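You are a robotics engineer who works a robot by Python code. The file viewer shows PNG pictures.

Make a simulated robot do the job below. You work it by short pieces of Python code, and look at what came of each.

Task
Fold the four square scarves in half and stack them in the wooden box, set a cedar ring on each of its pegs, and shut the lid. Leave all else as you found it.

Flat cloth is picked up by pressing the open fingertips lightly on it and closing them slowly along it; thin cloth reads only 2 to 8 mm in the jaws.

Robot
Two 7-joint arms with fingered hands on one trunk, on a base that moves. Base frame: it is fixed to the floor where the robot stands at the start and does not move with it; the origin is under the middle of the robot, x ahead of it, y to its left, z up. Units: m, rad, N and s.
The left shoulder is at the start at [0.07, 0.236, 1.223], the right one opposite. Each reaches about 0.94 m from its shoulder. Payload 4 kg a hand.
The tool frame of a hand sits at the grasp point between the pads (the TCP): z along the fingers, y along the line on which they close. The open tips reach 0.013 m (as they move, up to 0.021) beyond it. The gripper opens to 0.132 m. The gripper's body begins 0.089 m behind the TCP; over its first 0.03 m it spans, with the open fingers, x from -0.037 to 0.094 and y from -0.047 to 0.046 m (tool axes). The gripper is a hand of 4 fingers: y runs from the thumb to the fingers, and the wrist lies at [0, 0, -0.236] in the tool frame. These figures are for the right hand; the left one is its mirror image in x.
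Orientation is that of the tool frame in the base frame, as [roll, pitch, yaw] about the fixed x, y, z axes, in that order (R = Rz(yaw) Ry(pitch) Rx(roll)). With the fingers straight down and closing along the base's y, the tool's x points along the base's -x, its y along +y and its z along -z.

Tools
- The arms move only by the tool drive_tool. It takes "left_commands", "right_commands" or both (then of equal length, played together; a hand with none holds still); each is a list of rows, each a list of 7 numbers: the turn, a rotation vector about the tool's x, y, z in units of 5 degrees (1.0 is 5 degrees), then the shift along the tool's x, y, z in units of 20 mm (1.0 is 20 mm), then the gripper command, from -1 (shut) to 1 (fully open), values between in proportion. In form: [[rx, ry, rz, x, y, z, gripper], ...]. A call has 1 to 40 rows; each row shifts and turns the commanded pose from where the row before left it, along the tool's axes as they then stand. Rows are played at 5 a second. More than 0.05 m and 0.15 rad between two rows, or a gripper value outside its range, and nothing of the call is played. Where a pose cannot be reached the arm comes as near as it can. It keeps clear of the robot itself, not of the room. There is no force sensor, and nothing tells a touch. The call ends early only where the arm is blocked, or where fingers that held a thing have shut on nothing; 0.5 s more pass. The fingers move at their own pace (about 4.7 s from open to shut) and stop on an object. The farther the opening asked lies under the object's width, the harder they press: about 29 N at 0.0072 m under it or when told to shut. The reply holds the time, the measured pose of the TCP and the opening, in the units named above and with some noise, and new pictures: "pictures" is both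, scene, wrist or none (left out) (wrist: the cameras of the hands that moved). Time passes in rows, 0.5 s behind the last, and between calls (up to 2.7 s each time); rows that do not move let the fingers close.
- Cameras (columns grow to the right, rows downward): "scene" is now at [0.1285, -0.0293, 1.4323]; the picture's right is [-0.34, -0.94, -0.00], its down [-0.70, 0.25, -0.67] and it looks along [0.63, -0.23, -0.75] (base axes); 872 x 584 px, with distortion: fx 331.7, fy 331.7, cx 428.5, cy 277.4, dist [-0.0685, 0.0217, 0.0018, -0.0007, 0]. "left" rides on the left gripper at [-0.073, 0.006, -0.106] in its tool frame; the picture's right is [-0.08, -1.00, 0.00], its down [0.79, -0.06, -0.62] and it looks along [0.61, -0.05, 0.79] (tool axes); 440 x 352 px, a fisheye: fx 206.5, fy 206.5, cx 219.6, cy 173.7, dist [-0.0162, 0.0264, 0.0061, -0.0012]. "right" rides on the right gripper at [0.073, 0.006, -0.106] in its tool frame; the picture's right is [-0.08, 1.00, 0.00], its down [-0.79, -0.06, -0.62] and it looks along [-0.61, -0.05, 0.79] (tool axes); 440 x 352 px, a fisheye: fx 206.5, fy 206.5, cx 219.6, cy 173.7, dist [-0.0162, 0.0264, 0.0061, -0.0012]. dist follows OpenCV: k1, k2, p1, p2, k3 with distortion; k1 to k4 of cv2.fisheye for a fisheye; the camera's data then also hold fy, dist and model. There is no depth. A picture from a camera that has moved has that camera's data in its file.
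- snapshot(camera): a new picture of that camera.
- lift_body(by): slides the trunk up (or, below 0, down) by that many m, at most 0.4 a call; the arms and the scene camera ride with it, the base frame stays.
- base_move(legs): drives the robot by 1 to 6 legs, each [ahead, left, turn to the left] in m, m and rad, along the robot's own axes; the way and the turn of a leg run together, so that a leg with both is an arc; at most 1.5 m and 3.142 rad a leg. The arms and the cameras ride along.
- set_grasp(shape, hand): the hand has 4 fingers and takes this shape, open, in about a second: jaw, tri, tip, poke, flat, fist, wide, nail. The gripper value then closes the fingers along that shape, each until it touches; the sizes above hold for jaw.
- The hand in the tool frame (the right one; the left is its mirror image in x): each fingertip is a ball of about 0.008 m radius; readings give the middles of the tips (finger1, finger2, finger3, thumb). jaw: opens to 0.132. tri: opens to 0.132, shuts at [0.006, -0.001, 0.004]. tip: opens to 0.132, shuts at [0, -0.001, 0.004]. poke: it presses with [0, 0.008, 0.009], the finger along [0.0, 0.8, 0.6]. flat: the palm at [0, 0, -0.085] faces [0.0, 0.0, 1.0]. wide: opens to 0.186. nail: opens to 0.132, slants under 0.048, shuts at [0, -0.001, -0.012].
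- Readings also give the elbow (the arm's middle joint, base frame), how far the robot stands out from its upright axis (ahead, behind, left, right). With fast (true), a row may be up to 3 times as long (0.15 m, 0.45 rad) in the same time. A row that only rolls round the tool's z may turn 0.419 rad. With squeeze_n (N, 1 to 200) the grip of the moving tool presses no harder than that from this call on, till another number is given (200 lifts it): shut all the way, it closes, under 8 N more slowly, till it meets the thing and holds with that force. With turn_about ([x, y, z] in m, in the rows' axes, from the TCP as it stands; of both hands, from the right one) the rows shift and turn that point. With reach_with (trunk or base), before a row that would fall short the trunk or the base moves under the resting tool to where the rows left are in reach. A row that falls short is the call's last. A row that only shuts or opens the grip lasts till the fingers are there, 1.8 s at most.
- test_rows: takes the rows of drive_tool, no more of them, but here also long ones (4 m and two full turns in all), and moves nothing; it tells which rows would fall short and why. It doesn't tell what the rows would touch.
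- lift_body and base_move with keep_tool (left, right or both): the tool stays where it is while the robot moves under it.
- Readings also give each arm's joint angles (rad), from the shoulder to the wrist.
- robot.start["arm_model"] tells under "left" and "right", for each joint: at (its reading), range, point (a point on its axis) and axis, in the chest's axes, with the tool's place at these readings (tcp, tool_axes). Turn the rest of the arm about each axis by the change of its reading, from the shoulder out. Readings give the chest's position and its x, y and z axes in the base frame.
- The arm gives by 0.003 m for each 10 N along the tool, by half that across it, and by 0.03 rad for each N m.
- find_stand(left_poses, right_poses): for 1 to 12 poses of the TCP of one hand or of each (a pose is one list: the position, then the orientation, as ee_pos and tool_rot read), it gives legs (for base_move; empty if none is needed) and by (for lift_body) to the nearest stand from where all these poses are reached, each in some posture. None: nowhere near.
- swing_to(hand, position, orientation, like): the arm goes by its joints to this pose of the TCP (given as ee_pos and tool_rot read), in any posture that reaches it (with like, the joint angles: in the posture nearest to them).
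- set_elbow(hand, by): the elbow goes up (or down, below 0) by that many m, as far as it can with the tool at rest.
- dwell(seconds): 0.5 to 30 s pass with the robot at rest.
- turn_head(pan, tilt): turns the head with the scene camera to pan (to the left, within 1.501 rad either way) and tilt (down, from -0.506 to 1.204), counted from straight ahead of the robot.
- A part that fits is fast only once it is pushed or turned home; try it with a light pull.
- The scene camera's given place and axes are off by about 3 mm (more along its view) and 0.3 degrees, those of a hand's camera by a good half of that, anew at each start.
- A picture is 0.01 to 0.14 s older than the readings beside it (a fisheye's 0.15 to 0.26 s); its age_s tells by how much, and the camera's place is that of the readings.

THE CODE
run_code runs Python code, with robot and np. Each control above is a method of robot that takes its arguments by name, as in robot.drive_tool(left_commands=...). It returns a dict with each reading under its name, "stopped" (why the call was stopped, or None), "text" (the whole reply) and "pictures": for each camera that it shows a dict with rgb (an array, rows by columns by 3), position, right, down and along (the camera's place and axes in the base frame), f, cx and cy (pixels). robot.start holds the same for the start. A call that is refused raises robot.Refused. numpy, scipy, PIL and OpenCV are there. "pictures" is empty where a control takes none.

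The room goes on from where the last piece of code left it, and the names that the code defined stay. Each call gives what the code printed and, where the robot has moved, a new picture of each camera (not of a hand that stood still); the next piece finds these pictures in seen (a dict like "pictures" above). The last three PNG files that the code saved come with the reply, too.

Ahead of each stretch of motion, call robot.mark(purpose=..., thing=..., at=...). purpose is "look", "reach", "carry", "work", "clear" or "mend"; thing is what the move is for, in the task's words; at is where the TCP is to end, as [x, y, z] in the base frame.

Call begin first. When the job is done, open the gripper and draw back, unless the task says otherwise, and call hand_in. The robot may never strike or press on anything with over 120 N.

Request:
begin()

```text
The code runs in /workdir/runs/start0.
t: 0.0
left_ee_pos: [0.5171, -0.0138, 0.9944]
left_tool_rot: [-3.135, -0.009, 3.14]
left_finger_gap: 0.1319
left_shape: jaw
left_fingertips: [[-0.0224, 0.074, 0.0054], [-0.0004, 0.0743, 0.005], [0.0226, 0.074, 0.0051], [-0.0003, -0.0756, 0.0045]]
left_joint angles: [2.04, 0.108, -1.948, 1.592, -1.23, 0.466, -1.669]
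left_elbow: [0.3859, 0.2438, 1.371]
right_ee_pos: [0.4001, -0.4597, 1.0128]
right_tool_rot: [3.138, 0.009, 3.142]
right_finger_gap: 0.1319
right_shape: jaw
right_fingertips: [[0.0227, 0.0737, 0.0055], [-0.0001, 0.0739, 0.0055], [-0.0228, 0.0742, 0.0049], [-0.0004, -0.0761, 0.0034]]
right_joint angles: [-0.126, 2.068, 0.093, 2.073, -1.265, 0.398, 0.621]
right_elbow: [0.122, -0.5401, 1.3861]
trunk travel left (down, up): [-0.703, 0.237]
robot x, y, heading: [-0.0003, 0.0005, -0.004]
stands out: [0.62, 0.29, 0.31, 0.62]
chest position: [0.0036, -0.0021, 1.223]
chest axes: [[1.0, 0.0, -0.0031], [0.0, 1.0, 0.0018], [0.0031, -0.0018, 1.0]]
head pan, tilt: [-0.347, 0.84]
at 0 s; pictures: scene, right, left
```

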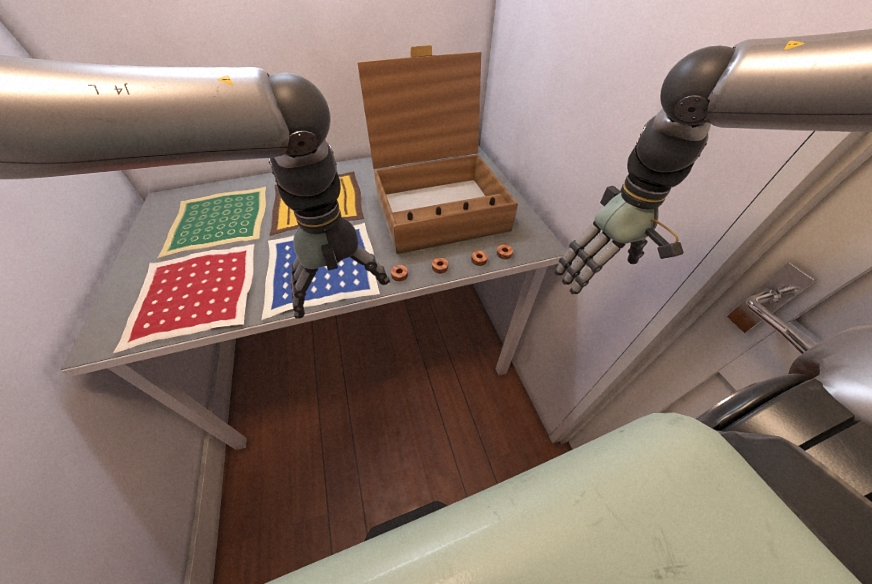

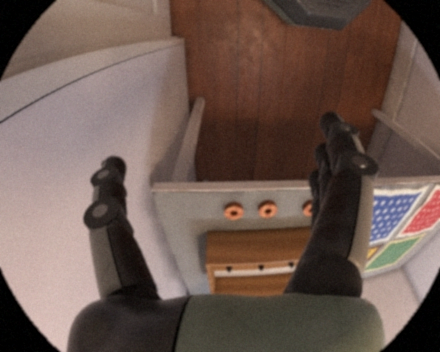

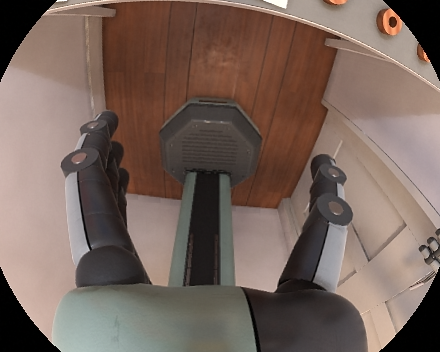

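```python
import json, os
from PIL import Image
s=robot.start
for k,v in s.items():
    if k=='pictures':
        for c,p in v.items():
            print(c,{kk:(vv if kk!='rgb' else vv.shape) for kk,vv in p.items()})
    elif k!='text': print(k,v)
print([m for m in dir(robot) if not m.startswith('_')])
im=Image.fromarray(s['pictures']['scene']['rgb'])
im.crop((40,30,600,400)).resize((1680,1110),Image.LANCZOS).save('z0.png')
print(os.listdir('.'))
```

```text
stopped None
t 0.0
left_ee_pos [0.5171, -0.0138, 0.9944]
left_tool_rot [-3.135, -0.009, 3.14]
left_finger_gap 0.1319
left_shape jaw
left_fingertips [[-0.0224, 0.074, 0.0054], [-0.0004, 0.0743, 0.005], [0.0226, 0.074, 0.0051], [-0.0003, -0.0756, 0.0045]]
left_joint angles [2.04, 0.108, -1.948, 1.592, -1.23, 0.466, -1.669]
left_elbow [0.3859, 0.2438, 1.371]
right_ee_pos [0.4001, -0.4597, 1.0128]
right_tool_rot [3.138, 0.009, 3.142]
right_finger_gap 0.1319
right_shape jaw
right_fingertips [[0.0227, 0.0737, 0.0055], [-0.0001, 0.0739, 0.0055], [-0.0228, 0.0742, 0.0049], [-0.0004, -0.0761, 0.0034]]
right_joint angles [-0.126, 2.068, 0.093, 2.073, -1.265, 0.398, 0.621]
right_elbow [0.122, -0.5401, 1.3861]
trunk travel left (down, up) [-0.703, 0.237]
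robot x, y, heading [-0.0003, 0.0005, -0.004]
stands out [0.62, 0.29, 0.31, 0.62]
chest position [0.0036, -0.0021, 1.223]
chest axes [[1.0, 0.0, -0.0031], [0.0, 1.0, 0.0018], [0.0031, -0.0018, 1.0]]
head pan, tilt [-0.347, 0.84]
scene {'position': array([ 0.1285, -0.0293,  1.4323]), 'right': array([-3.402e-01, -9.404e-01, -6.000e-04]), 'down': array([-0.7016,  0.2542, -0.6656]), 'along': array([ 0.6261, -0.226 , -0.7463]), 'f': 331.7, 'cx': 428.5, 'cy': 277.4, 'fy': 331.7, 'dist': array([-0.0685,  0.0217,  0.0018, -0.0007,  0.    ]), 'model': 'radial', 'age_s': 0.037, 'rgb': (584, 872, 3)}
right {'position': array([ 0.3264, -0.455 ,  1.119 ]), 'right': array([0.0764, 0.9971, 0.003 ]), 'down': array([ 0.7802, -0.0616,  0.6225]), 'along': array([ 0.6209, -0.0452, -0.7826]), 'f': 206.5, 'cx': 219.6, 'cy': 173.7, 'fy': 206.5, 'dist': array([-0.0162,  0.0264,  0.0061, -0.0012]), 'model': 'fisheye', 'age_s': 0.229, 'rgb': (352, 440, 3)}
left {'position': array([ 0.591 , -0.0078,  1.0996]), 'right': array([ 0.0753, -0.9971,  0.0064]), 'down': array([-0.7798, -0.0549,  0.6236]), 'along': array([-0.6215, -0.0519, -0.7817]), 'f': 206.5, 'cx': 219.6, 'cy': 173.7, 'fy': 206.5, 'dist': array([-0.0162,  0.0264,  0.0061, -0.0012]), 'model': 'fisheye', 'age_s': 0.255, 'rgb': (352, 440, 3)}
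arm_model {'left': {'at': [2.04099, 0.10804, -1.94779, 1.59191, -1.23011, 0.466, -1.66784], 'range': [[-1.15192, 2.96706], [-0.40143, 2.56563], [-2.56563, 2.56563], [0.03491, 2.51327], [-1.46608, 1.46608], [-2.00713, 2.00713], [-3.00197, 3.00197]], 'point': [[0.0662, 0.1644, 0.0002], [0.0662, 0.2377, 0.0001], [0.1584, 0.249, 0.0473], [0.3816, 0.2464, 0.1486], [0.4763, -0.0105, 0.0814], [0.5113, -0.0079, 0.0112], [0.5112, -0.0084, -0.0438]], 'axis': [[0.0, -1.0, 0.0018], [-0.4558, 0.0016, 0.8901], [-0.8849, -0.1086, -0.453], [0.3885, 0.3646, -0.8463], [-0.8901, -0.089, -0.4469], [-0.0948, 0.9955, -0.0095], [0.0018, 0.0097, 1.0]], 'slides': [False, False, False, False, False, False, False], 'tcp': [0.5109, -0.0102, -0.2251], 'tool_axes': [[-1.0, 0.0021, 0.0018], [0.0021, 1.0, -0.0097], [-0.0018, -0.0097, -1.0]]}, 'right': {'at': [-0.12584, 2.06734, 0.0918, 2.0731, -1.26554, 0.39811, 0.62134], 'range': [[-1.15192, 2.96706], [-0.40143, 2.56563], [-2.56563, 2.56563], [0.03491, 2.51327], [-1.46608, 1.46608], [-2.00713, 2.00713], [-3.00197, 3.00197]], 'point': [[0.0662, -0.1601, 0.0008], [0.0662, -0.2333, 0.0009], [0.0723, -0.3249, 0.0503], [0.1178, -0.5371, 0.1644], [0.3717, -0.4314, 0.1025], [0.3905, -0.4562, 0.0304], [0.3913, -0.4562, -0.0246]], 'axis': [[0.0, -1.0, 0.0018], [-0.9925, 0.0002, 0.1224], [0.0583, -0.8784, 0.4744], [0.0162, 0.4759, 0.8793], [0.5317, -0.7489, 0.3956], [0.8125, 0.5828, 0.0113], [0.0142, -0.0004, -0.9999]], 'slides': [False, False, False, False, False, False, False], 'tcp': [0.3938, -0.4563, -0.2059], 'tool_axes': [[-0.9999, -0.0009, -0.0142], [-0.0009, 1.0, -0.0004], [0.0142, -0.0004, -0.9999]]}}
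['Refused', 'start']
['now.json', '.link', '.new', '.mark', 'z0.png', '.shown', 'printed.txt', 'pics']
at 0 s; pictures: z0.png
```

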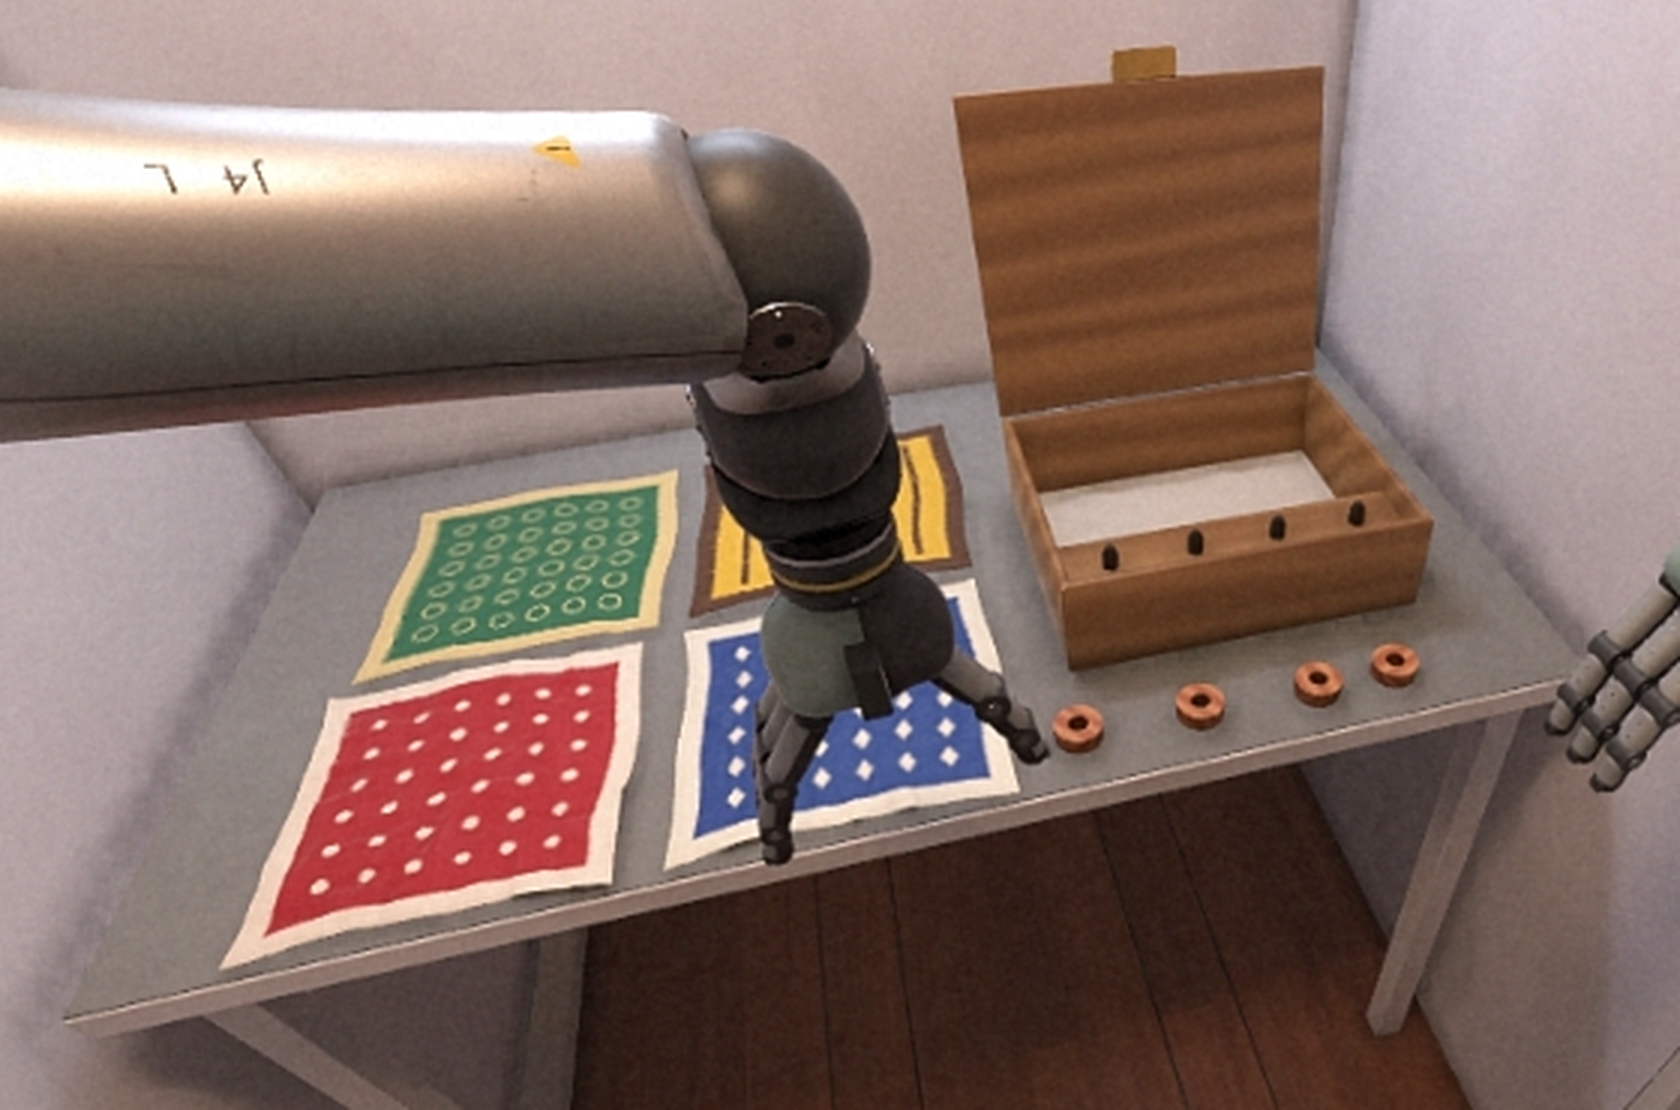

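```python
import cv2
from scipy.spatial.transform import Rotation as Rot
from PIL import ImageDraw
np.set_printoptions(precision=4,suppress=True,linewidth=160)
def Kof(p): return np.array([[p['f'],0,p['cx']],[0,p.get('fy',p['f']),p['cy']],[0,0,1.]])
def Rc(p): return np.array([p['right'],p['down'],p['along']],float)
def ray(p,uv):
    uv=np.array(uv,float).reshape(-1,1,2)
    if p['model']=='fisheye': n=cv2.fisheye.undistortPoints(uv,Kof(p),np.array(p['dist'],float))
    else: n=cv2.undistortPointsIter(uv,Kof(p),np.array(p['dist'],float),None,None,(cv2.TERM_CRITERIA_COUNT,50,0))
    n=n.reshape(-1,2); d=np.c_[n,np.ones(len(n))]@Rc(p)
    d/=np.linalg.norm(d,axis=1)[:,None]
    return d
def onz(p,uv,z):
    d=ray(p,uv); o=np.array(p['position']); t=(z-o[2])/d[:,2]
    r=o+d*t[:,None]
    return r[0] if np.ndim(uv)==1 else r
def proj(p,X):
    X1=np.array(X,float).reshape(-1,3); c=(X1-np.array(p['position']))@Rc(p).T
    if p['model']=='fisheye':
        r=np.hypot(c[:,0],c[:,1]); th=np.arctan2(r,c[:,2]); k=p['dist']
        td=th*(1+k[0]*th**2+k[1]*th**4+k[2]*th**6+k[3]*th**8)
        uv=np.c_[p['f']*td*c[:,0]/np.maximum(r,1e-9)+p['cx'],p['f']*td*c[:,1]/np.maximum(r,1e-9)+p['cy']]
    else:
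        uv=cv2.projectPoints(c.reshape(-1,1,3),np.zeros(3),np.zeros(3),Kof(p),np.array(p['dist'],float))[0].reshape(-1,2)
    return uv[0] if np.ndim(X)==1 else uv
def tri(obs):
    A=np.zeros((3,3));b=np.zeros(3);L=[]
    for p,uv in obs:
        d=ray(p,uv)[0];o=np.array(p['position']);M=np.eye(3)-np.outer(d,d);A+=M;b+=M@o;L.append((M,o))
    X=np.linalg.solve(A,b)
    return X,[float(np.linalg.norm(M@(X-o))) for M,o in L]
def zoom(p,box,k,name,step=20,marks=None):
    im=Image.fromarray(p['rgb'] if isinstance(p,dict) else p).crop(box)
    im=im.resize((im.width*k,im.height*k),Image.BICUBIC);d=ImageDraw.Draw(im)
    if step:
        for x in range((box[0]//step+1)*step,box[2],step):
            X=(x-box[0]+.5)*k; d.line([(X,0),(X,8)],fill=(0,255,255)); d.text((X+2,8),str(x),fill=(0,255,255))
        for y in range((box[1]//step+1)*step,box[3],step):
            Y=(y-box[1]+.5)*k; d.line([(0,Y),(8,Y)],fill=(0,255,255)); d.text((10,Y-5),str(y),fill=(0,255,255))
    if marks is not None:
        for u,v in marks:
            X=(u-box[0]+.5)*k;Y=(v-box[1]+.5)*k; d.line([(X-5,Y),(X+5,Y)],fill=(0,255,0)); d.line([(X,Y-5),(X,Y+5)],fill=(0,255,0))
    im.save(name)
P0=s['pictures']
zoom(P0['scene'],(340,30,580,300),5,'a.png')
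zoom(P0['right'],(140,160,440,310),5,'b.png')
zoom(P0['left'],(200,0,440,100),6,'c.png')
```

```text
at 0 s; pictures: a.png, b.png, c.png
```

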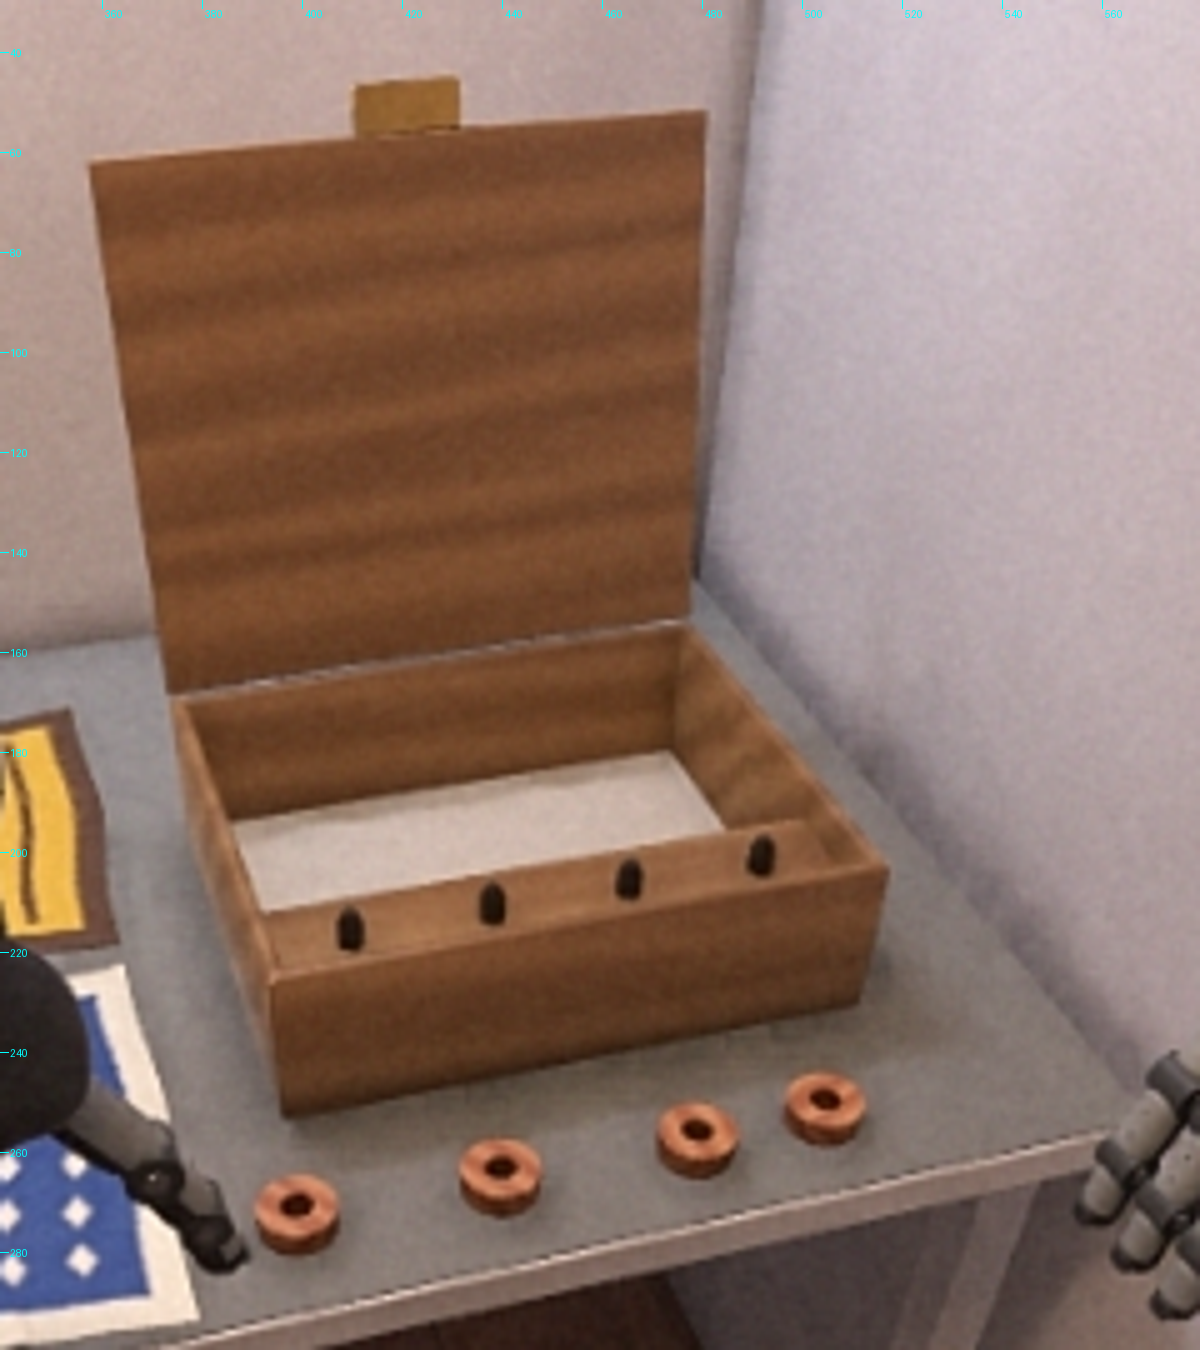

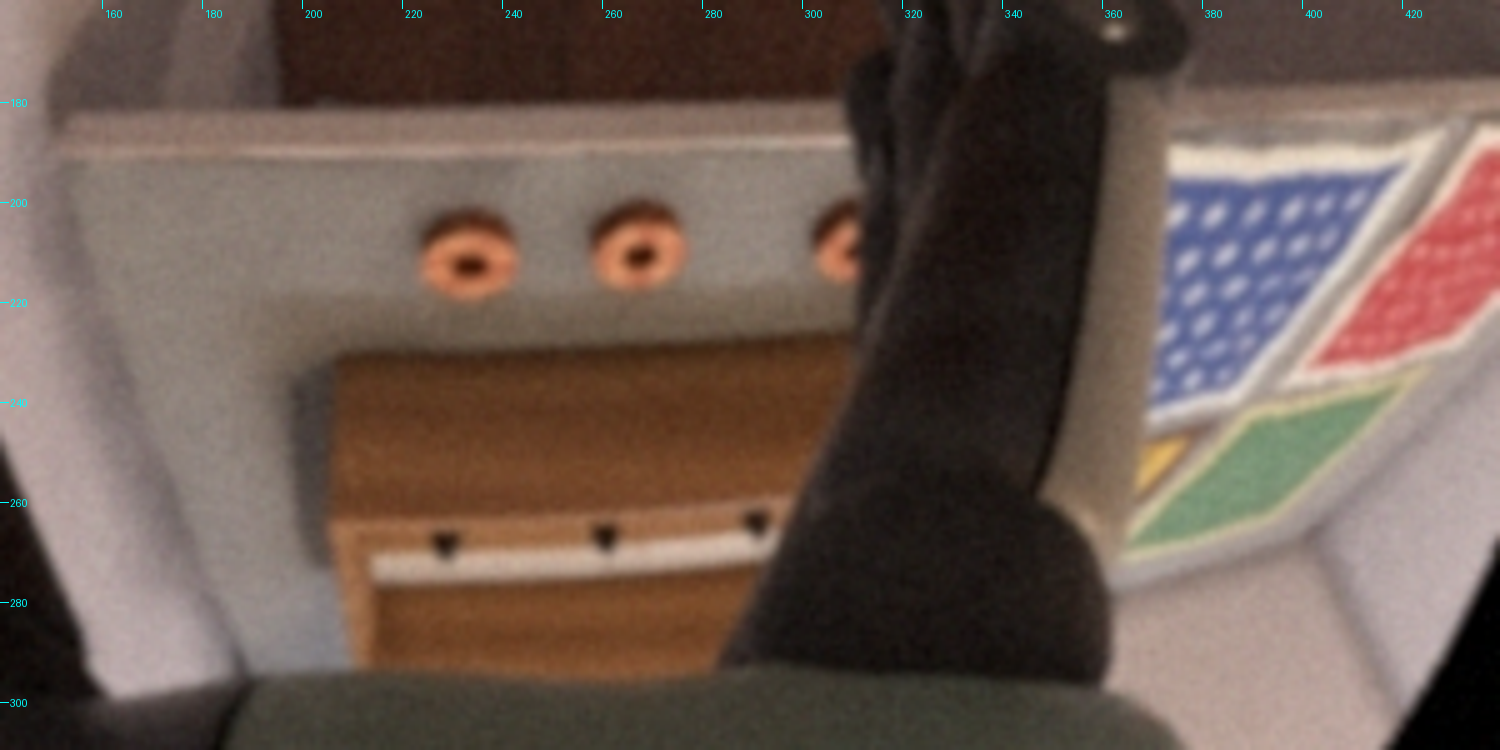

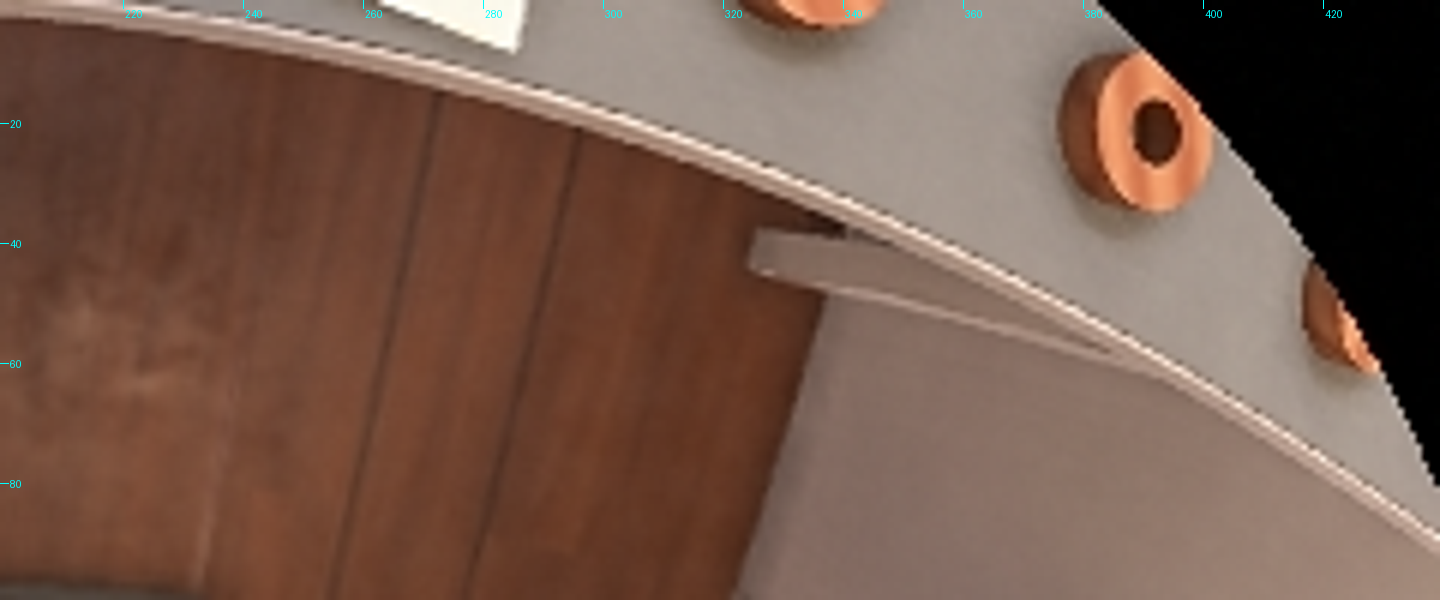

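```python
def zp(box,k,X,Y): return (box[0]+X/k-.5, box[1]+Y/k-.5)
A=lambda X,Y: zp((340,30),5,X,Y); B=lambda X,Y: zp((140,160),5,X,Y); C=lambda X,Y: zp((200,0),6,X,Y)
S,Rr,Ll=P0['scene'],P0['right'],P0['left']
print('ring4',tri([(S,A(825,1099)),(Rr,B(470,265))]))
print('ring3',tri([(S,A(696,1130)),(Rr,B(640,257))]))
print('ring2',tri([(S,A(500,1167)),(Ll,C(1158,132))]))
print('blue corner',tri([(S,A(199,1321)),(Ll,C(518,52))]))
print('box FR bottom',tri([(S,A(858,1002)),(Rr,B(336,355))]))
print('box FR top',tri([(S,A(888,868)),(Rr,B(331,522))]))
print('peg4 tip',tri([(S,A(764,837)),(Rr,B(446,560))]))
print('peg3 tip',tri([(S,A(631,859)),(Rr,B(606,552))]))
print('peg2 tip',tri([(S,A(493,883)),(Rr,B(757,538))]))
zoom(P0['scene'],(50,160,400,390),4,'a.png')
```

```text
ring4 (array([ 0.6788, -0.449 ,  0.8126]), [0.00349780397342864, 0.003497803973428515])
ring3 (array([ 0.6806, -0.3714,  0.8133]), [0.0037194409791838365, 0.003719440979184013])
ring2 (array([ 0.6735, -0.2557,  0.8262]), [0.0004522168335319575, 0.0004522168335318185])
blue corner (array([ 0.6401, -0.0896,  0.8128]), [0.001696893412649406, 0.001696893412649452])
box FR bottom (array([ 0.7599, -0.5192,  0.7991]), [0.004904226812277364, 0.004904226812277245])
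box FR top (array([ 0.7561, -0.5168,  0.8987]), [0.005318695916082432, 0.005318695916082833])
peg4 tip (array([ 0.8063, -0.4663,  0.8976]), [0.005225120801331319, 0.0052251208013312875])
peg3 tip (array([ 0.812 , -0.3866,  0.8972]), [0.004758657126692523, 0.004758657126692379])
peg2 tip (array([ 0.8172, -0.3067,  0.8971]), [0.004653003080077693, 0.004653003080077663])
at 0 s; pictures: a.png
```

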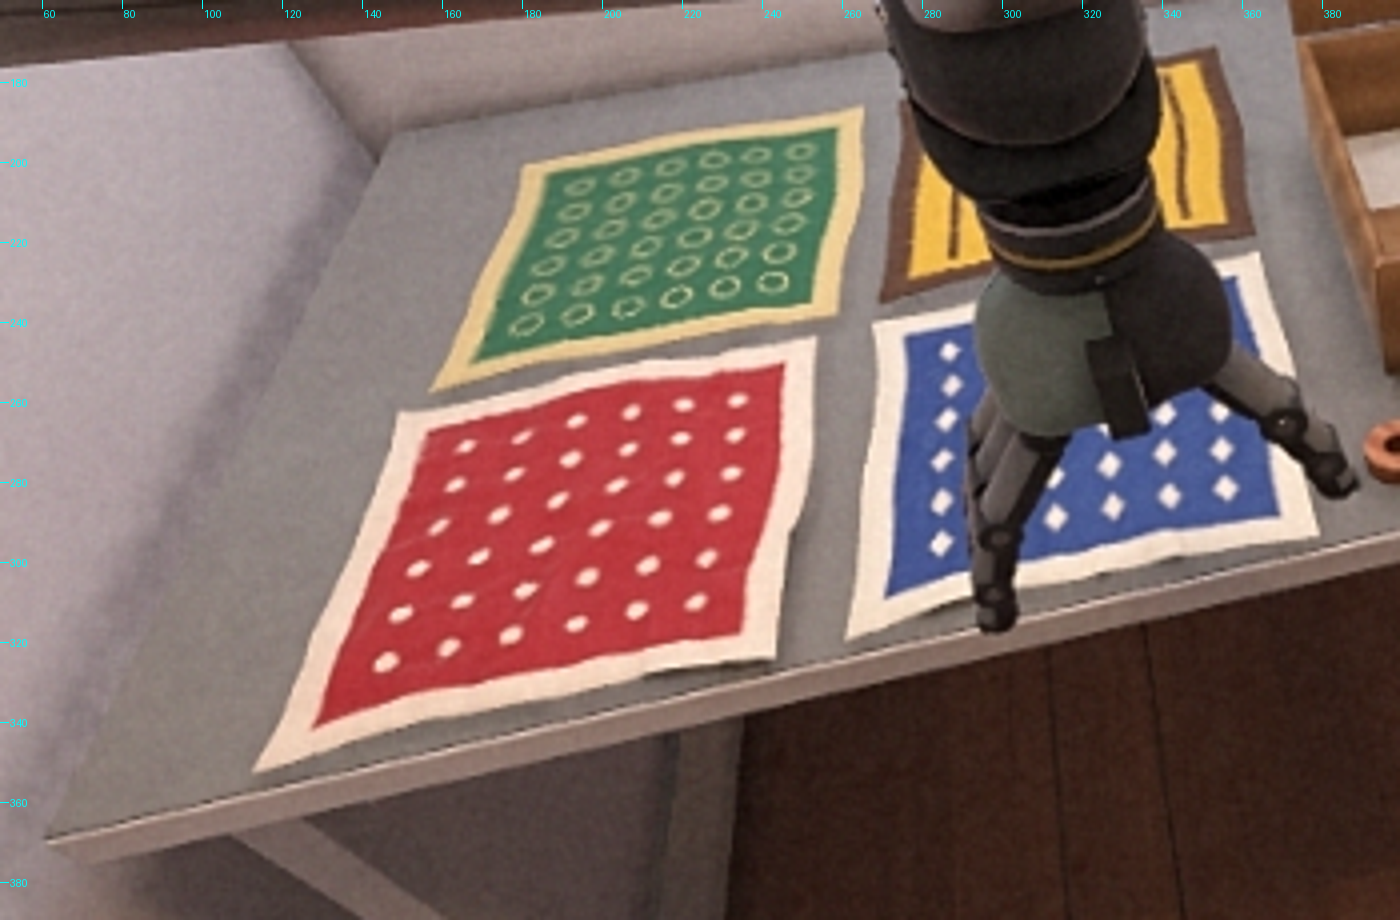

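```python
D=lambda X,Y: zp((50,160),4,X,Y)
for z in (0.80,0.81):
    print('z',z)
    for n,pts in dict(red=[(254,771),(776,657),(817,337),(399,411)],green=[(430,391),(837,314),(864,106),(524,165)],blue=[(846,640),(1319,535),(1259,252),(873,322)],yel=[(880,302),(1254,233),(1215,47),(902,101)],table=[(46,841),(392,130)]).items():
        print(n,onz(S,[D(*q) for q in pts],z)[:,:2].round(3).tolist())
    print('box bottom',onz(S,[A(282,1117),A(858,1002)],z)[:,:2],'table',onz(S,[A(1100,1132),A(695,578)],z)[:,:2])
    print('box top',onz(S,[A(272,982),A(888,868),A(690,624),A(171,703)],z+.1)[:,:2])
    print('liner',onz(S,[A(235,822),A(668,752)],z+.01)[:,:2])
sn={}
for c in ('scene','left','right'):
    r=robot.snapshot(camera=c); print(r.keys()); sn[c]=r['pictures'][c]; print({k:v for k,v in sn[c].items() if k!='rgb'})
print(r['text'])
```

```text
z 0.8
red [[0.69, 0.511], [0.67, 0.23], [0.952, 0.206], [0.978, 0.489]]
green [[0.992, 0.471], [0.973, 0.192], [1.255, 0.168], [1.272, 0.447]]
blue [[0.669, 0.191], [0.651, -0.089], [0.934, -0.114], [0.954, 0.167]]
yel [[0.976, 0.161], [0.958, -0.116], [1.238, -0.14], [1.25, 0.136]]
table [[0.68, 0.607], [1.376, 0.57]]
box bottom [[ 0.7739 -0.1674]
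 [ 0.7527 -0.5138]] table [[ 0.6111 -0.5859]
 [ 1.2659 -0.656 ]]
box top [[ 0.7672 -0.1678]
 [ 0.7478 -0.5092]
 [ 1.0287 -0.5253]
 [ 1.0471 -0.1827]]
liner [[ 1.0414 -0.2132]
 [ 1.0218 -0.5156]]
z 0.81
red [[0.681, 0.502], [0.662, 0.226], [0.939, 0.202], [0.965, 0.481]]
green [[0.979, 0.464], [0.96, 0.188], [1.237, 0.165], [1.254, 0.44]]
blue [[0.66, 0.187], [0.643, -0.089], [0.921, -0.113], [0.941, 0.164]]
yel [[0.962, 0.158], [0.944, -0.114], [1.221, -0.138], [1.233, 0.133]]
table [[0.671, 0.597], [1.357, 0.561]]
box bottom [[ 0.7637 -0.1653]
 [ 0.7428 -0.5062]] table [[ 0.6035 -0.5771]
 [ 1.2479 -0.6461]]
box top [[ 0.7552 -0.1652]
 [ 0.7361 -0.5002]
 [ 1.0118 -0.516 ]
 [ 1.0298 -0.1798]]
liner [[ 1.0267 -0.2102]
 [ 1.0074 -0.5078]]
dict_keys(['stopped', 'text', 'taken', 'pictures'])
{'position': array([ 0.1285, -0.0293,  1.4323]), 'right': array([-0.3402, -0.9404, -0.0006]), 'down': array([-0.7016,  0.2542, -0.6656]), 'along': array([ 0.6261, -0.226 , -0.7463]), 'f': 331.7, 'cx': 428.5, 'cy': 277.4, 'fy': 331.7, 'dist': array([-0.0685,  0.0217,  0.0018, -0.0007,  0.    ]), 'model': 'radial', 'age_s': 0.037}
dict_keys(['stopped', 'text', 'taken', 'pictures'])
{'position': array([ 0.591 , -0.0078,  1.0996]), 'right': array([ 0.0753, -0.9971,  0.0064]), 'down': array([-0.7798, -0.0549,  0.6236]), 'along': array([-0.6215, -0.0519, -0.7817]), 'f': 206.5, 'cx': 219.6, 'cy': 173.7, 'fy': 206.5, 'dist': array([-0.0162,  0.0264,  0.0061, -0.0012]), 'model': 'fisheye', 'age_s': 0.255}
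dict_keys(['stopped', 'text', 'taken', 'pictures'])
{'position': array([ 0.3264, -0.455 ,  1.119 ]), 'right': array([0.0764, 0.9971, 0.003 ]), 'down': array([ 0.7802, -0.0616,  0.6225]), 'along': array([ 0.6209, -0.0452, -0.7826]), 'f': 206.5, 'cx': 219.6, 'cy': 173.7, 'fy': 206.5, 'dist': array([-0.0162,  0.0264,  0.0061, -0.0012]), 'model': 'fisheye', 'age_s': 0.229}
taken
at 0 s; pictures: none, as the robot has not moved
```

```python
zoom(sn['scene'],(150,270,660,584),3,'a.png')
zoom(sn['left'],(60,0,380,300),4,'b.png')
zoom(sn['scene'],(600,150,872,450),4,'c.png')
```

```text
at 0 s; pictures: a.png, b.png, c.png
```

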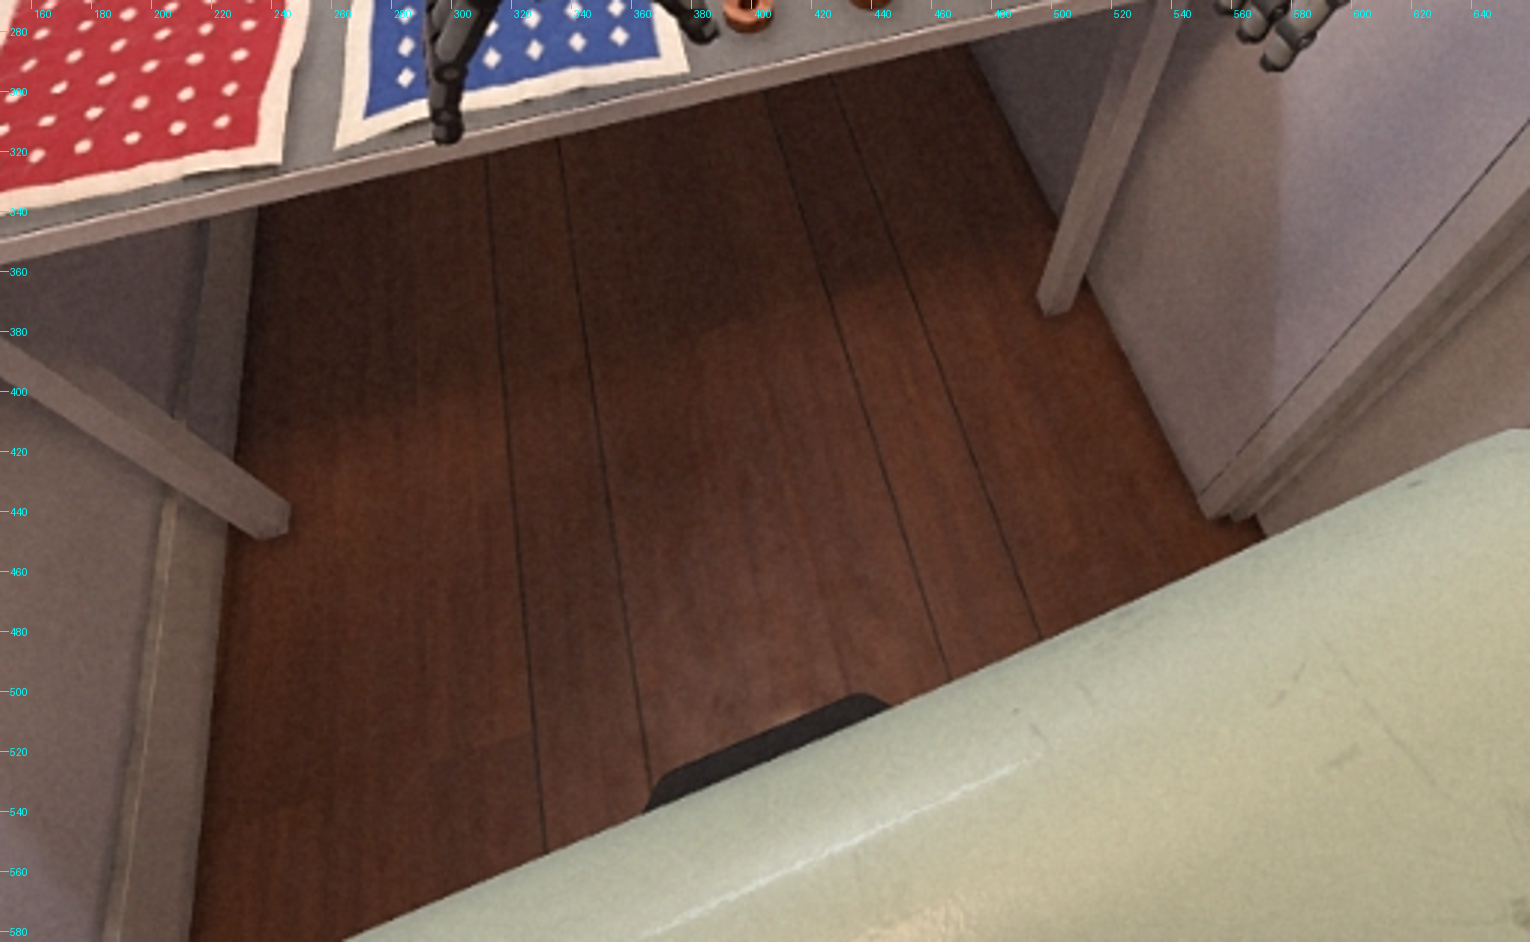

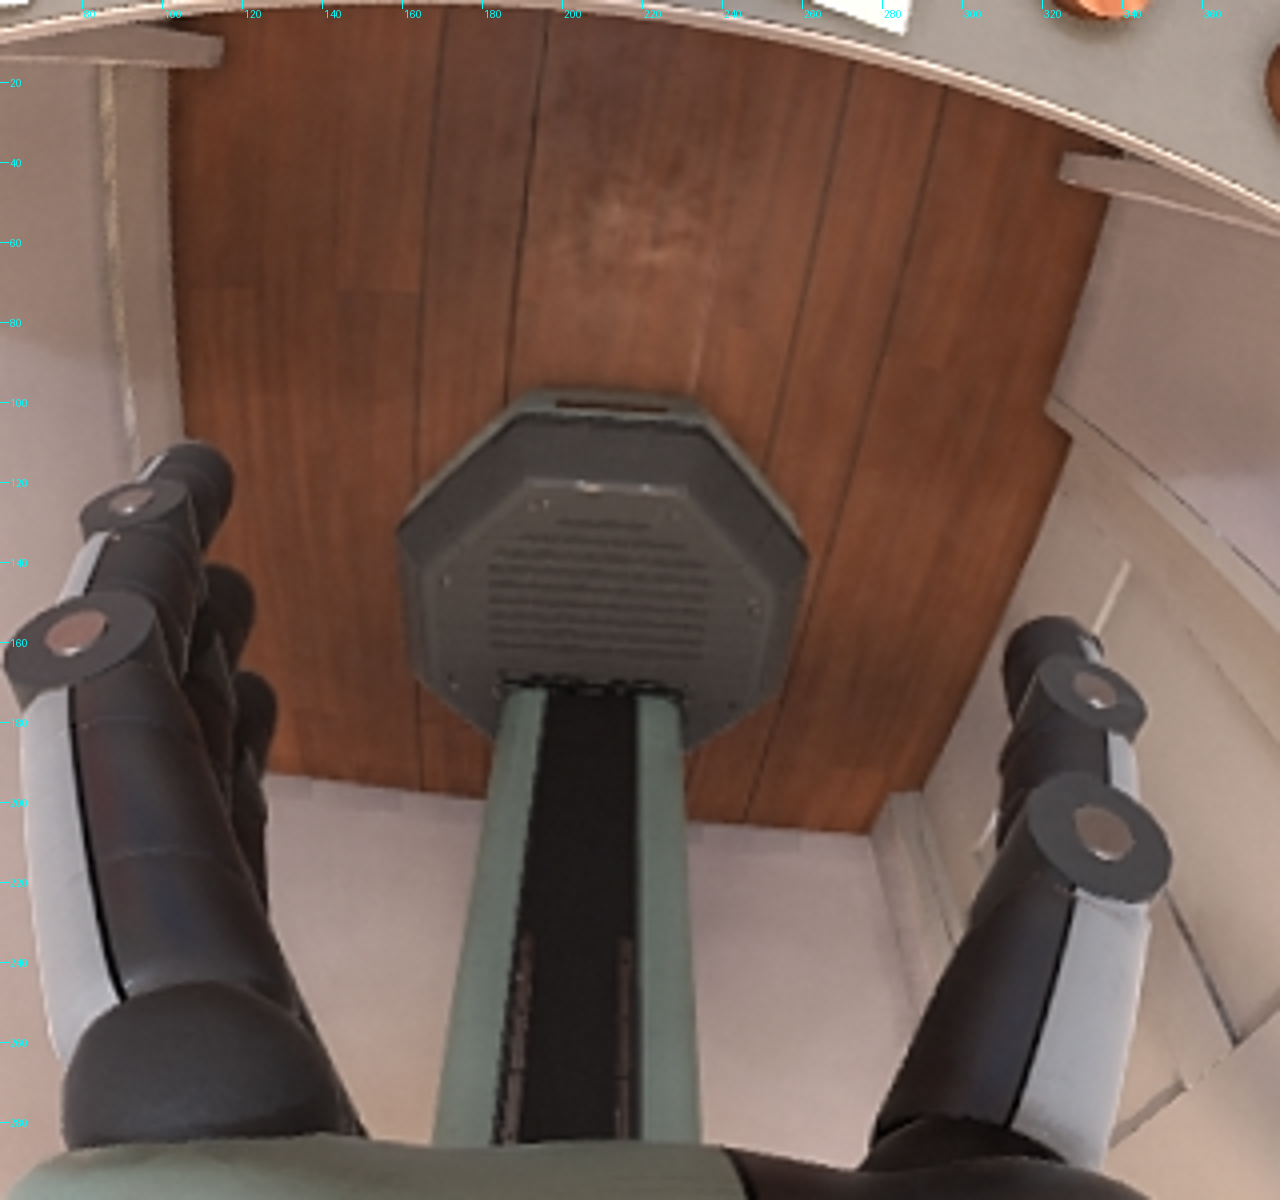

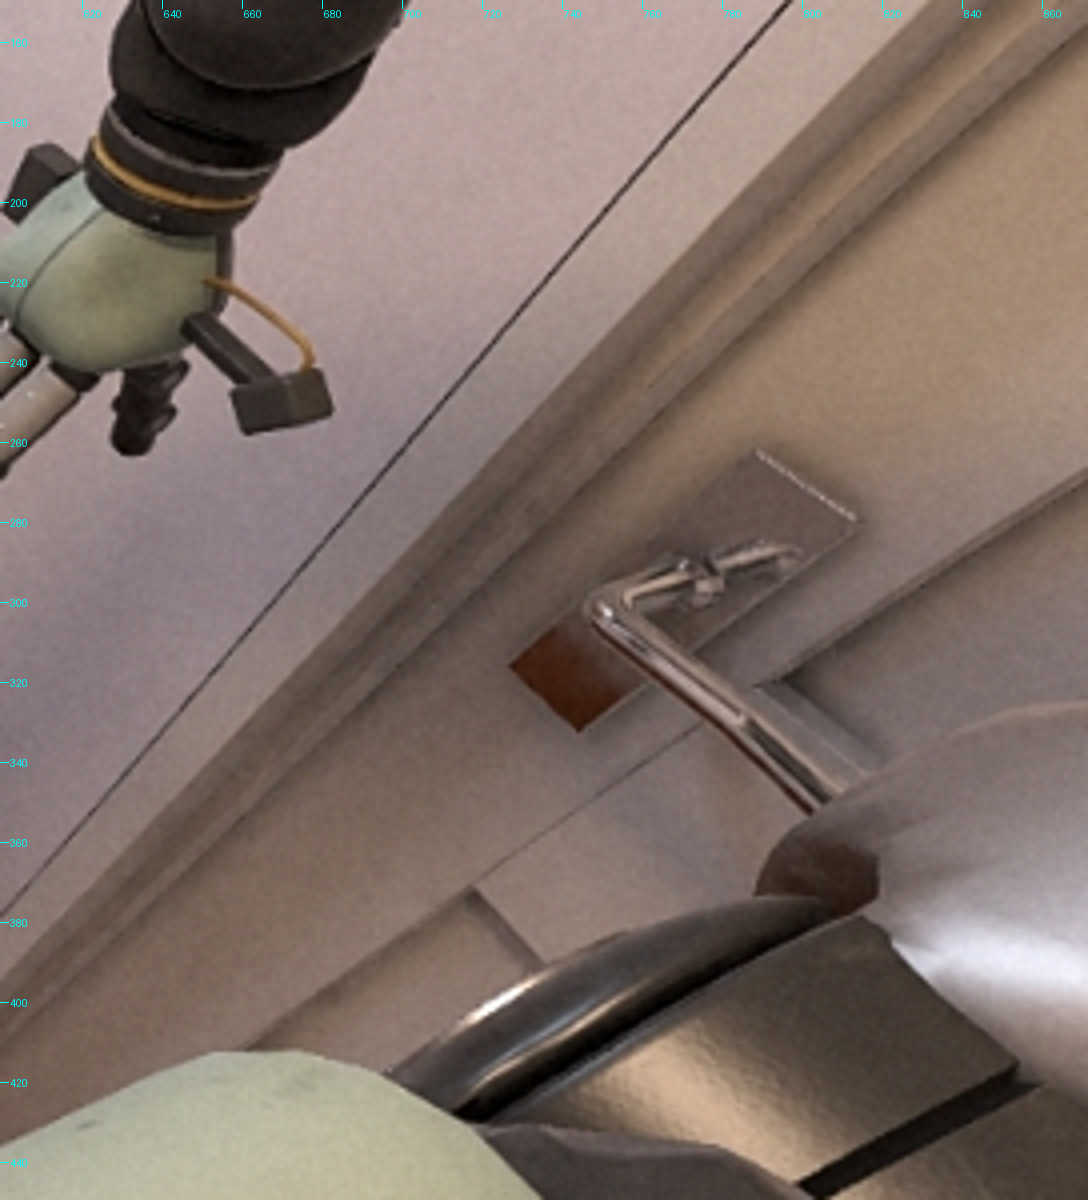

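```python
E=lambda X,Y: zp((150,270),3,X,Y); F=lambda X,Y: zp((60,0),4,X,Y)
print('right wall',onz(S,[E(968,42),E(1085,285),E(1198,500),E(1212,519),E(1265,537)],0)[:,:2])
print('left wall',onz(S,[E(258,210),E(236,450),E(190,935)],0)[:,:2])
print('legs',onz(S,[E(1045,317),E(1070,312),E(262,540),E(290,532)],0)[:,:2])
print('L cam walls',onz(Ll,[F(170,80),F(183,430),F(1110,198),F(1045,410),F(1070,438),F(920,790),F(870,835),F(275,772)],0)[:,:2])
print('legs',onz(Ll,[F(222,62),F(1060,178)],0)[:,:2])
for z in (0.2,0.25,0.3): print('column foot',z,onz(Ll,[F(505,690),F(682,695)],z)[:,:2], 'base front',onz(Ll,[F(520,412),F(705,415)],z-.08)[:,:2])
print('table edge L', onz(Ll,[C(100,12),C(600,103),C(1000,283),C(1400,510)],0.805)[:,:2])
print('table edge R', onz(Rr,[B(60,155),B(400,152),B(830,140),B(1450,108)],0.805)[:,:2])
AM=s['arm_model']
def fk(hand,q,full=False):
    m=AM[hand]; Rm=np.eye(3); t=np.zeros(3); pts=[]; axs=[]
    for i in range(7):
        p=np.array(m['point'][i]); a=np.array(m['axis'][i]); a=a/np.linalg.norm(a)
        pts.append(Rm@p+t); axs.append(Rm@a)
        Ri=Rot.from_rotvec(a*(q[i]-m['at'][i])).as_matrix()
        t=Rm@(p-Ri@p)+t; Rm=Rm@Ri
    T=Rm@np.array(m['tcp'])+t; Rt=Rm@np.array(m['tool_axes']).T
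    return (T,Rt,np.array(pts),np.array(axs)) if full else (T,Rt)
for h in ('left','right'):
    T,Rt,pts,axs=fk(h,s[h+'_joint angles'],True)
    print(h,np.array(s['chest position'])+np.array(s['chest axes']).T@T,s[h+'_ee_pos']); print(np.linalg.norm(np.diff(np.r_[pts,[T]],axis=0),axis=1))
    T,Rt,pts,axs=fk(h,np.zeros(7),True); print(T,Rt,pts,axs)
```

```text
right wall [[ 1.2016 -0.6812]
 [ 0.6797 -0.6428]
 [ 0.3386 -0.6317]
 [ 0.3105 -0.6361]
 [ 0.2649 -0.6907]]
left wall [[1.2683 0.5969]
 [0.8572 0.6201]
 [0.3194 0.6532]]
legs [[ 0.6536 -0.5585]
 [ 0.6475 -0.5987]
 [ 0.7183  0.583 ]
 [ 0.7166  0.5463]]
L cam walls [[ 0.7044  0.6118]
 [ 0.1857  0.6525]
 [ 0.6357 -0.6581]
 [ 0.3019 -0.6388]
 [ 0.2659 -0.696 ]
 [-0.4792 -0.6491]
 [-0.6129 -0.5796]
 [-0.5241  0.6269]]
legs [[ 0.7176  0.5329]
 [ 0.6423 -0.5743]]
column foot 0.2 [[-0.1254  0.1218]
 [-0.117  -0.1251]] base front [[ 0.2508  0.1095]
 [ 0.2616 -0.1189]]
column foot 0.25 [[-0.0856  0.1146]
 [-0.0776 -0.1186]] base front [[ 0.2682  0.1035]
 [ 0.2784 -0.1132]]
column foot 0.3 [[-0.0458  0.1074]
 [-0.0383 -0.112 ]] base front [[ 0.2855  0.0976]
 [ 0.2952 -0.1076]]
table edge L [[ 0.6376 -0.0018]
 [ 0.6345 -0.1144]
 [ 0.6224 -0.2338]
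 [ 0.6126 -0.4329]]
table edge R [[ 0.6103 -0.6239]
 [ 0.6184 -0.4766]
 [ 0.6291 -0.2877]
 [ 0.6571  0.1824]]
left [ 0.5136 -0.0119  0.9958] [0.5171, -0.0138, 0.9944]
[0.0733 0.1042 0.2451 0.2819 0.0785 0.055  0.1813]
[ 0.0691  0.2359 -0.9422] [[ 0.      1.      0.0032]
 [ 1.     -0.     -0.0019]
 [-0.0018  0.0032 -1.    ]] [[ 0.0662  0.1644  0.0002]
 [ 0.0662  0.2377  0.0001]
 [ 0.0666  0.2375 -0.1041]
 [ 0.0987  0.237  -0.3472]
 [ 0.0682  0.2365 -0.6274]
 [ 0.0684  0.2364 -0.7059]
 [ 0.0686  0.2363 -0.7609]] [[ 0.     -1.      0.0018]
 [ 1.      0.      0.0031]
 [-0.0031  0.0018  1.    ]
 [-0.0001 -1.      0.0018]
 [ 1.     -0.0001  0.0032]
 [-0.0001 -1.      0.0018]
 [-0.0032  0.0019  1.    ]]
right [ 0.3973 -0.4579  1.0155] [0.4001, -0.4597, 1.0128]
[0.0732 0.1043 0.2452 0.2819 0.0785 0.055  0.1813]
[ 0.0691 -0.2349 -0.9415] [[-0.0001  1.      0.0032]
 [ 1.      0.0002 -0.0017]
 [-0.0017  0.0032 -1.    ]] [[ 0.0662 -0.1601  0.0008]
 [ 0.0662 -0.2333  0.0009]
 [ 0.0666 -0.2334 -0.1033]
 [ 0.0987 -0.2339 -0.3464]
 [ 0.0682 -0.2344 -0.6267]
 [ 0.0684 -0.2345 -0.7052]
 [ 0.0686 -0.2347 -0.7602]] [[ 0.     -1.      0.0018]
 [-1.     -0.     -0.0031]
 [ 0.0031 -0.0018 -1.    ]
 [ 0.     -1.      0.0017]
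 [-1.     -0.0001 -0.0031]
 [ 0.0001 -1.      0.0017]
 [ 0.0032 -0.0017 -1.    ]]
at 0 s; pictures: none, as the robot has not moved
```

```python
from scipy.optimize import least_squares
TH=-0.058
def Rz(a): return Rot.from_euler('z',a).as_matrix()
def r2b(p): return Rz(TH)@np.array(p,float)
def b2r(p): return np.array(p,float)@Rz(TH)
def toolR(yaw=0.,pitch=0.,roll=0.):
    # fingers down, tool y ahead; pitch>0: fingers lean forward; roll>0: fingers lean to the left
    R0=np.array([[0,1,0],[1,0,0],[0,0,-1.]]).T
    return Rz(yaw)@Rot.from_euler('y',-pitch).as_matrix()@Rot.from_euler('x',roll).as_matrix()@R0
def ik(hand,T,Rt,q0,w=0.02,qref=None):
    lo,hi=np.array(AM[hand]['range']).T; qref=q0 if qref is None else qref
    def f(q):
        t,R=fk(hand,q); return np.r_[(t-T)*10,Rot.from_matrix(R@Rt.T).as_rotvec()*2,w*(q-qref)]
    r=least_squares(f,np.clip(q0,lo+.03,hi-.03),bounds=(lo+.02,hi-.02),max_nfev=60)
    t,R=fk(hand,r.x); return r.x,np.linalg.norm(t-T),np.linalg.norm(Rot.from_matrix(R@Rt.T).as_rotvec())
qn=np.array([0.6,0.2,0,1.0,0,-1.5,0])
print(fk('right',qn,True)); print(fk('left',qn,True))
print(robot.test_rows(right_commands=[[0,0,0,0,10,0,1]])['text'])
r=robot.test_rows(right_commands=[[0,0,0,-25,10,0,1]]);print(r)
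```

```text
(array([ 0.6642, -0.3881, -0.5093]), array([[ 0.1125,  0.9893,  0.0931],
       [ 0.9798, -0.0949, -0.1761],
       [-0.1654,  0.111 , -0.98  ]]), array([[ 0.0662, -0.1601,  0.0008],
       [ 0.0662, -0.2333,  0.0009],
       [ 0.1242, -0.2541, -0.0832],
       [ 0.2852, -0.3028, -0.2616],
       [ 0.5642, -0.3381, -0.2809],
       [ 0.6422, -0.3465, -0.2777],
       [ 0.6474, -0.3563, -0.3316]]), array([[ 0.    , -1.    ,  0.0018],
       [-0.8236, -0.001 , -0.5672],
       [ 0.5559, -0.2001, -0.8068],
       [-0.1126, -0.9798,  0.1654],
       [ 0.0228, -0.169 , -0.9854],
       [-0.1126, -0.9798,  0.1654],
       [ 0.0931, -0.1761, -0.98  ]]))
(array([ 0.6641,  0.3906, -0.5106]), array([[-0.1126,  0.9893,  0.0931],
       [ 0.9804,  0.0953,  0.1725],
       [ 0.1618,  0.1107, -0.9806]]), array([[ 0.0662,  0.1644,  0.0002],
       [ 0.0662,  0.2377,  0.0001],
       [ 0.1242,  0.2582, -0.0841],
       [ 0.2851,  0.3062, -0.2626],
       [ 0.5642,  0.3414, -0.2821],
       [ 0.6421,  0.3499, -0.2788],
       [ 0.6473,  0.3593, -0.3328]]), array([[ 0.    , -1.    ,  0.0018],
       [ 0.8236,  0.001 ,  0.5672],
       [-0.5559, -0.1972,  0.8075],
       [ 0.1126, -0.9804, -0.1619],
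       [-0.0229, -0.1654,  0.986 ],
       [ 0.1126, -0.9804, -0.1618],
       [-0.0931, -0.1725,  0.9806]]))
every row is in reach
right fingertips at the last pose, as now bent (base frame): [[0.376, -0.185, 1.009], [0.399, -0.185, 1.009], [0.422, -0.185, 1.01], [0.399, -0.334, 1.01]]
{'stopped': None, 'text': 'right hand would fall short: row 1 (row 1: joint 1, 2, 5 at its end (1 is at the shoulder); short by 0.271 m and 0.017 rad; no clear posture reaches the last pose from here; it does with the base 0.2 m ahead and 0.0 to the left; with reach_with the robot looks for a place from which the rows are in reach)\nright fingertips at the last pose, as now bent (base frame): [[0.876, -0.184, 1.014], [0.899, -0.184, 1.014], [0.922, -0.184, 1.014], [0.899, -0.333, 1.015]]', 'right hand would fall short': 'row 1 (row 1: joint 1, 2, 5 at its end (1 is at the shoulder); short by 0.271 m and 0.017 rad; no clear posture reaches the last pose from here; it does with the base 0.2 m ahead and 0.0 to the left; with reach_with the robot looks for a place from which the rows are in reach)', 'right fingertips at the last pose, as now bent (base frame)': [[0.876, -0.184, 1.014], [0.899, -0.184, 1.014], [0.922, -0.184, 1.014], [0.899, -0.333, 1.015]], 'pictures': {}}
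at 0 s; pictures: scene
```

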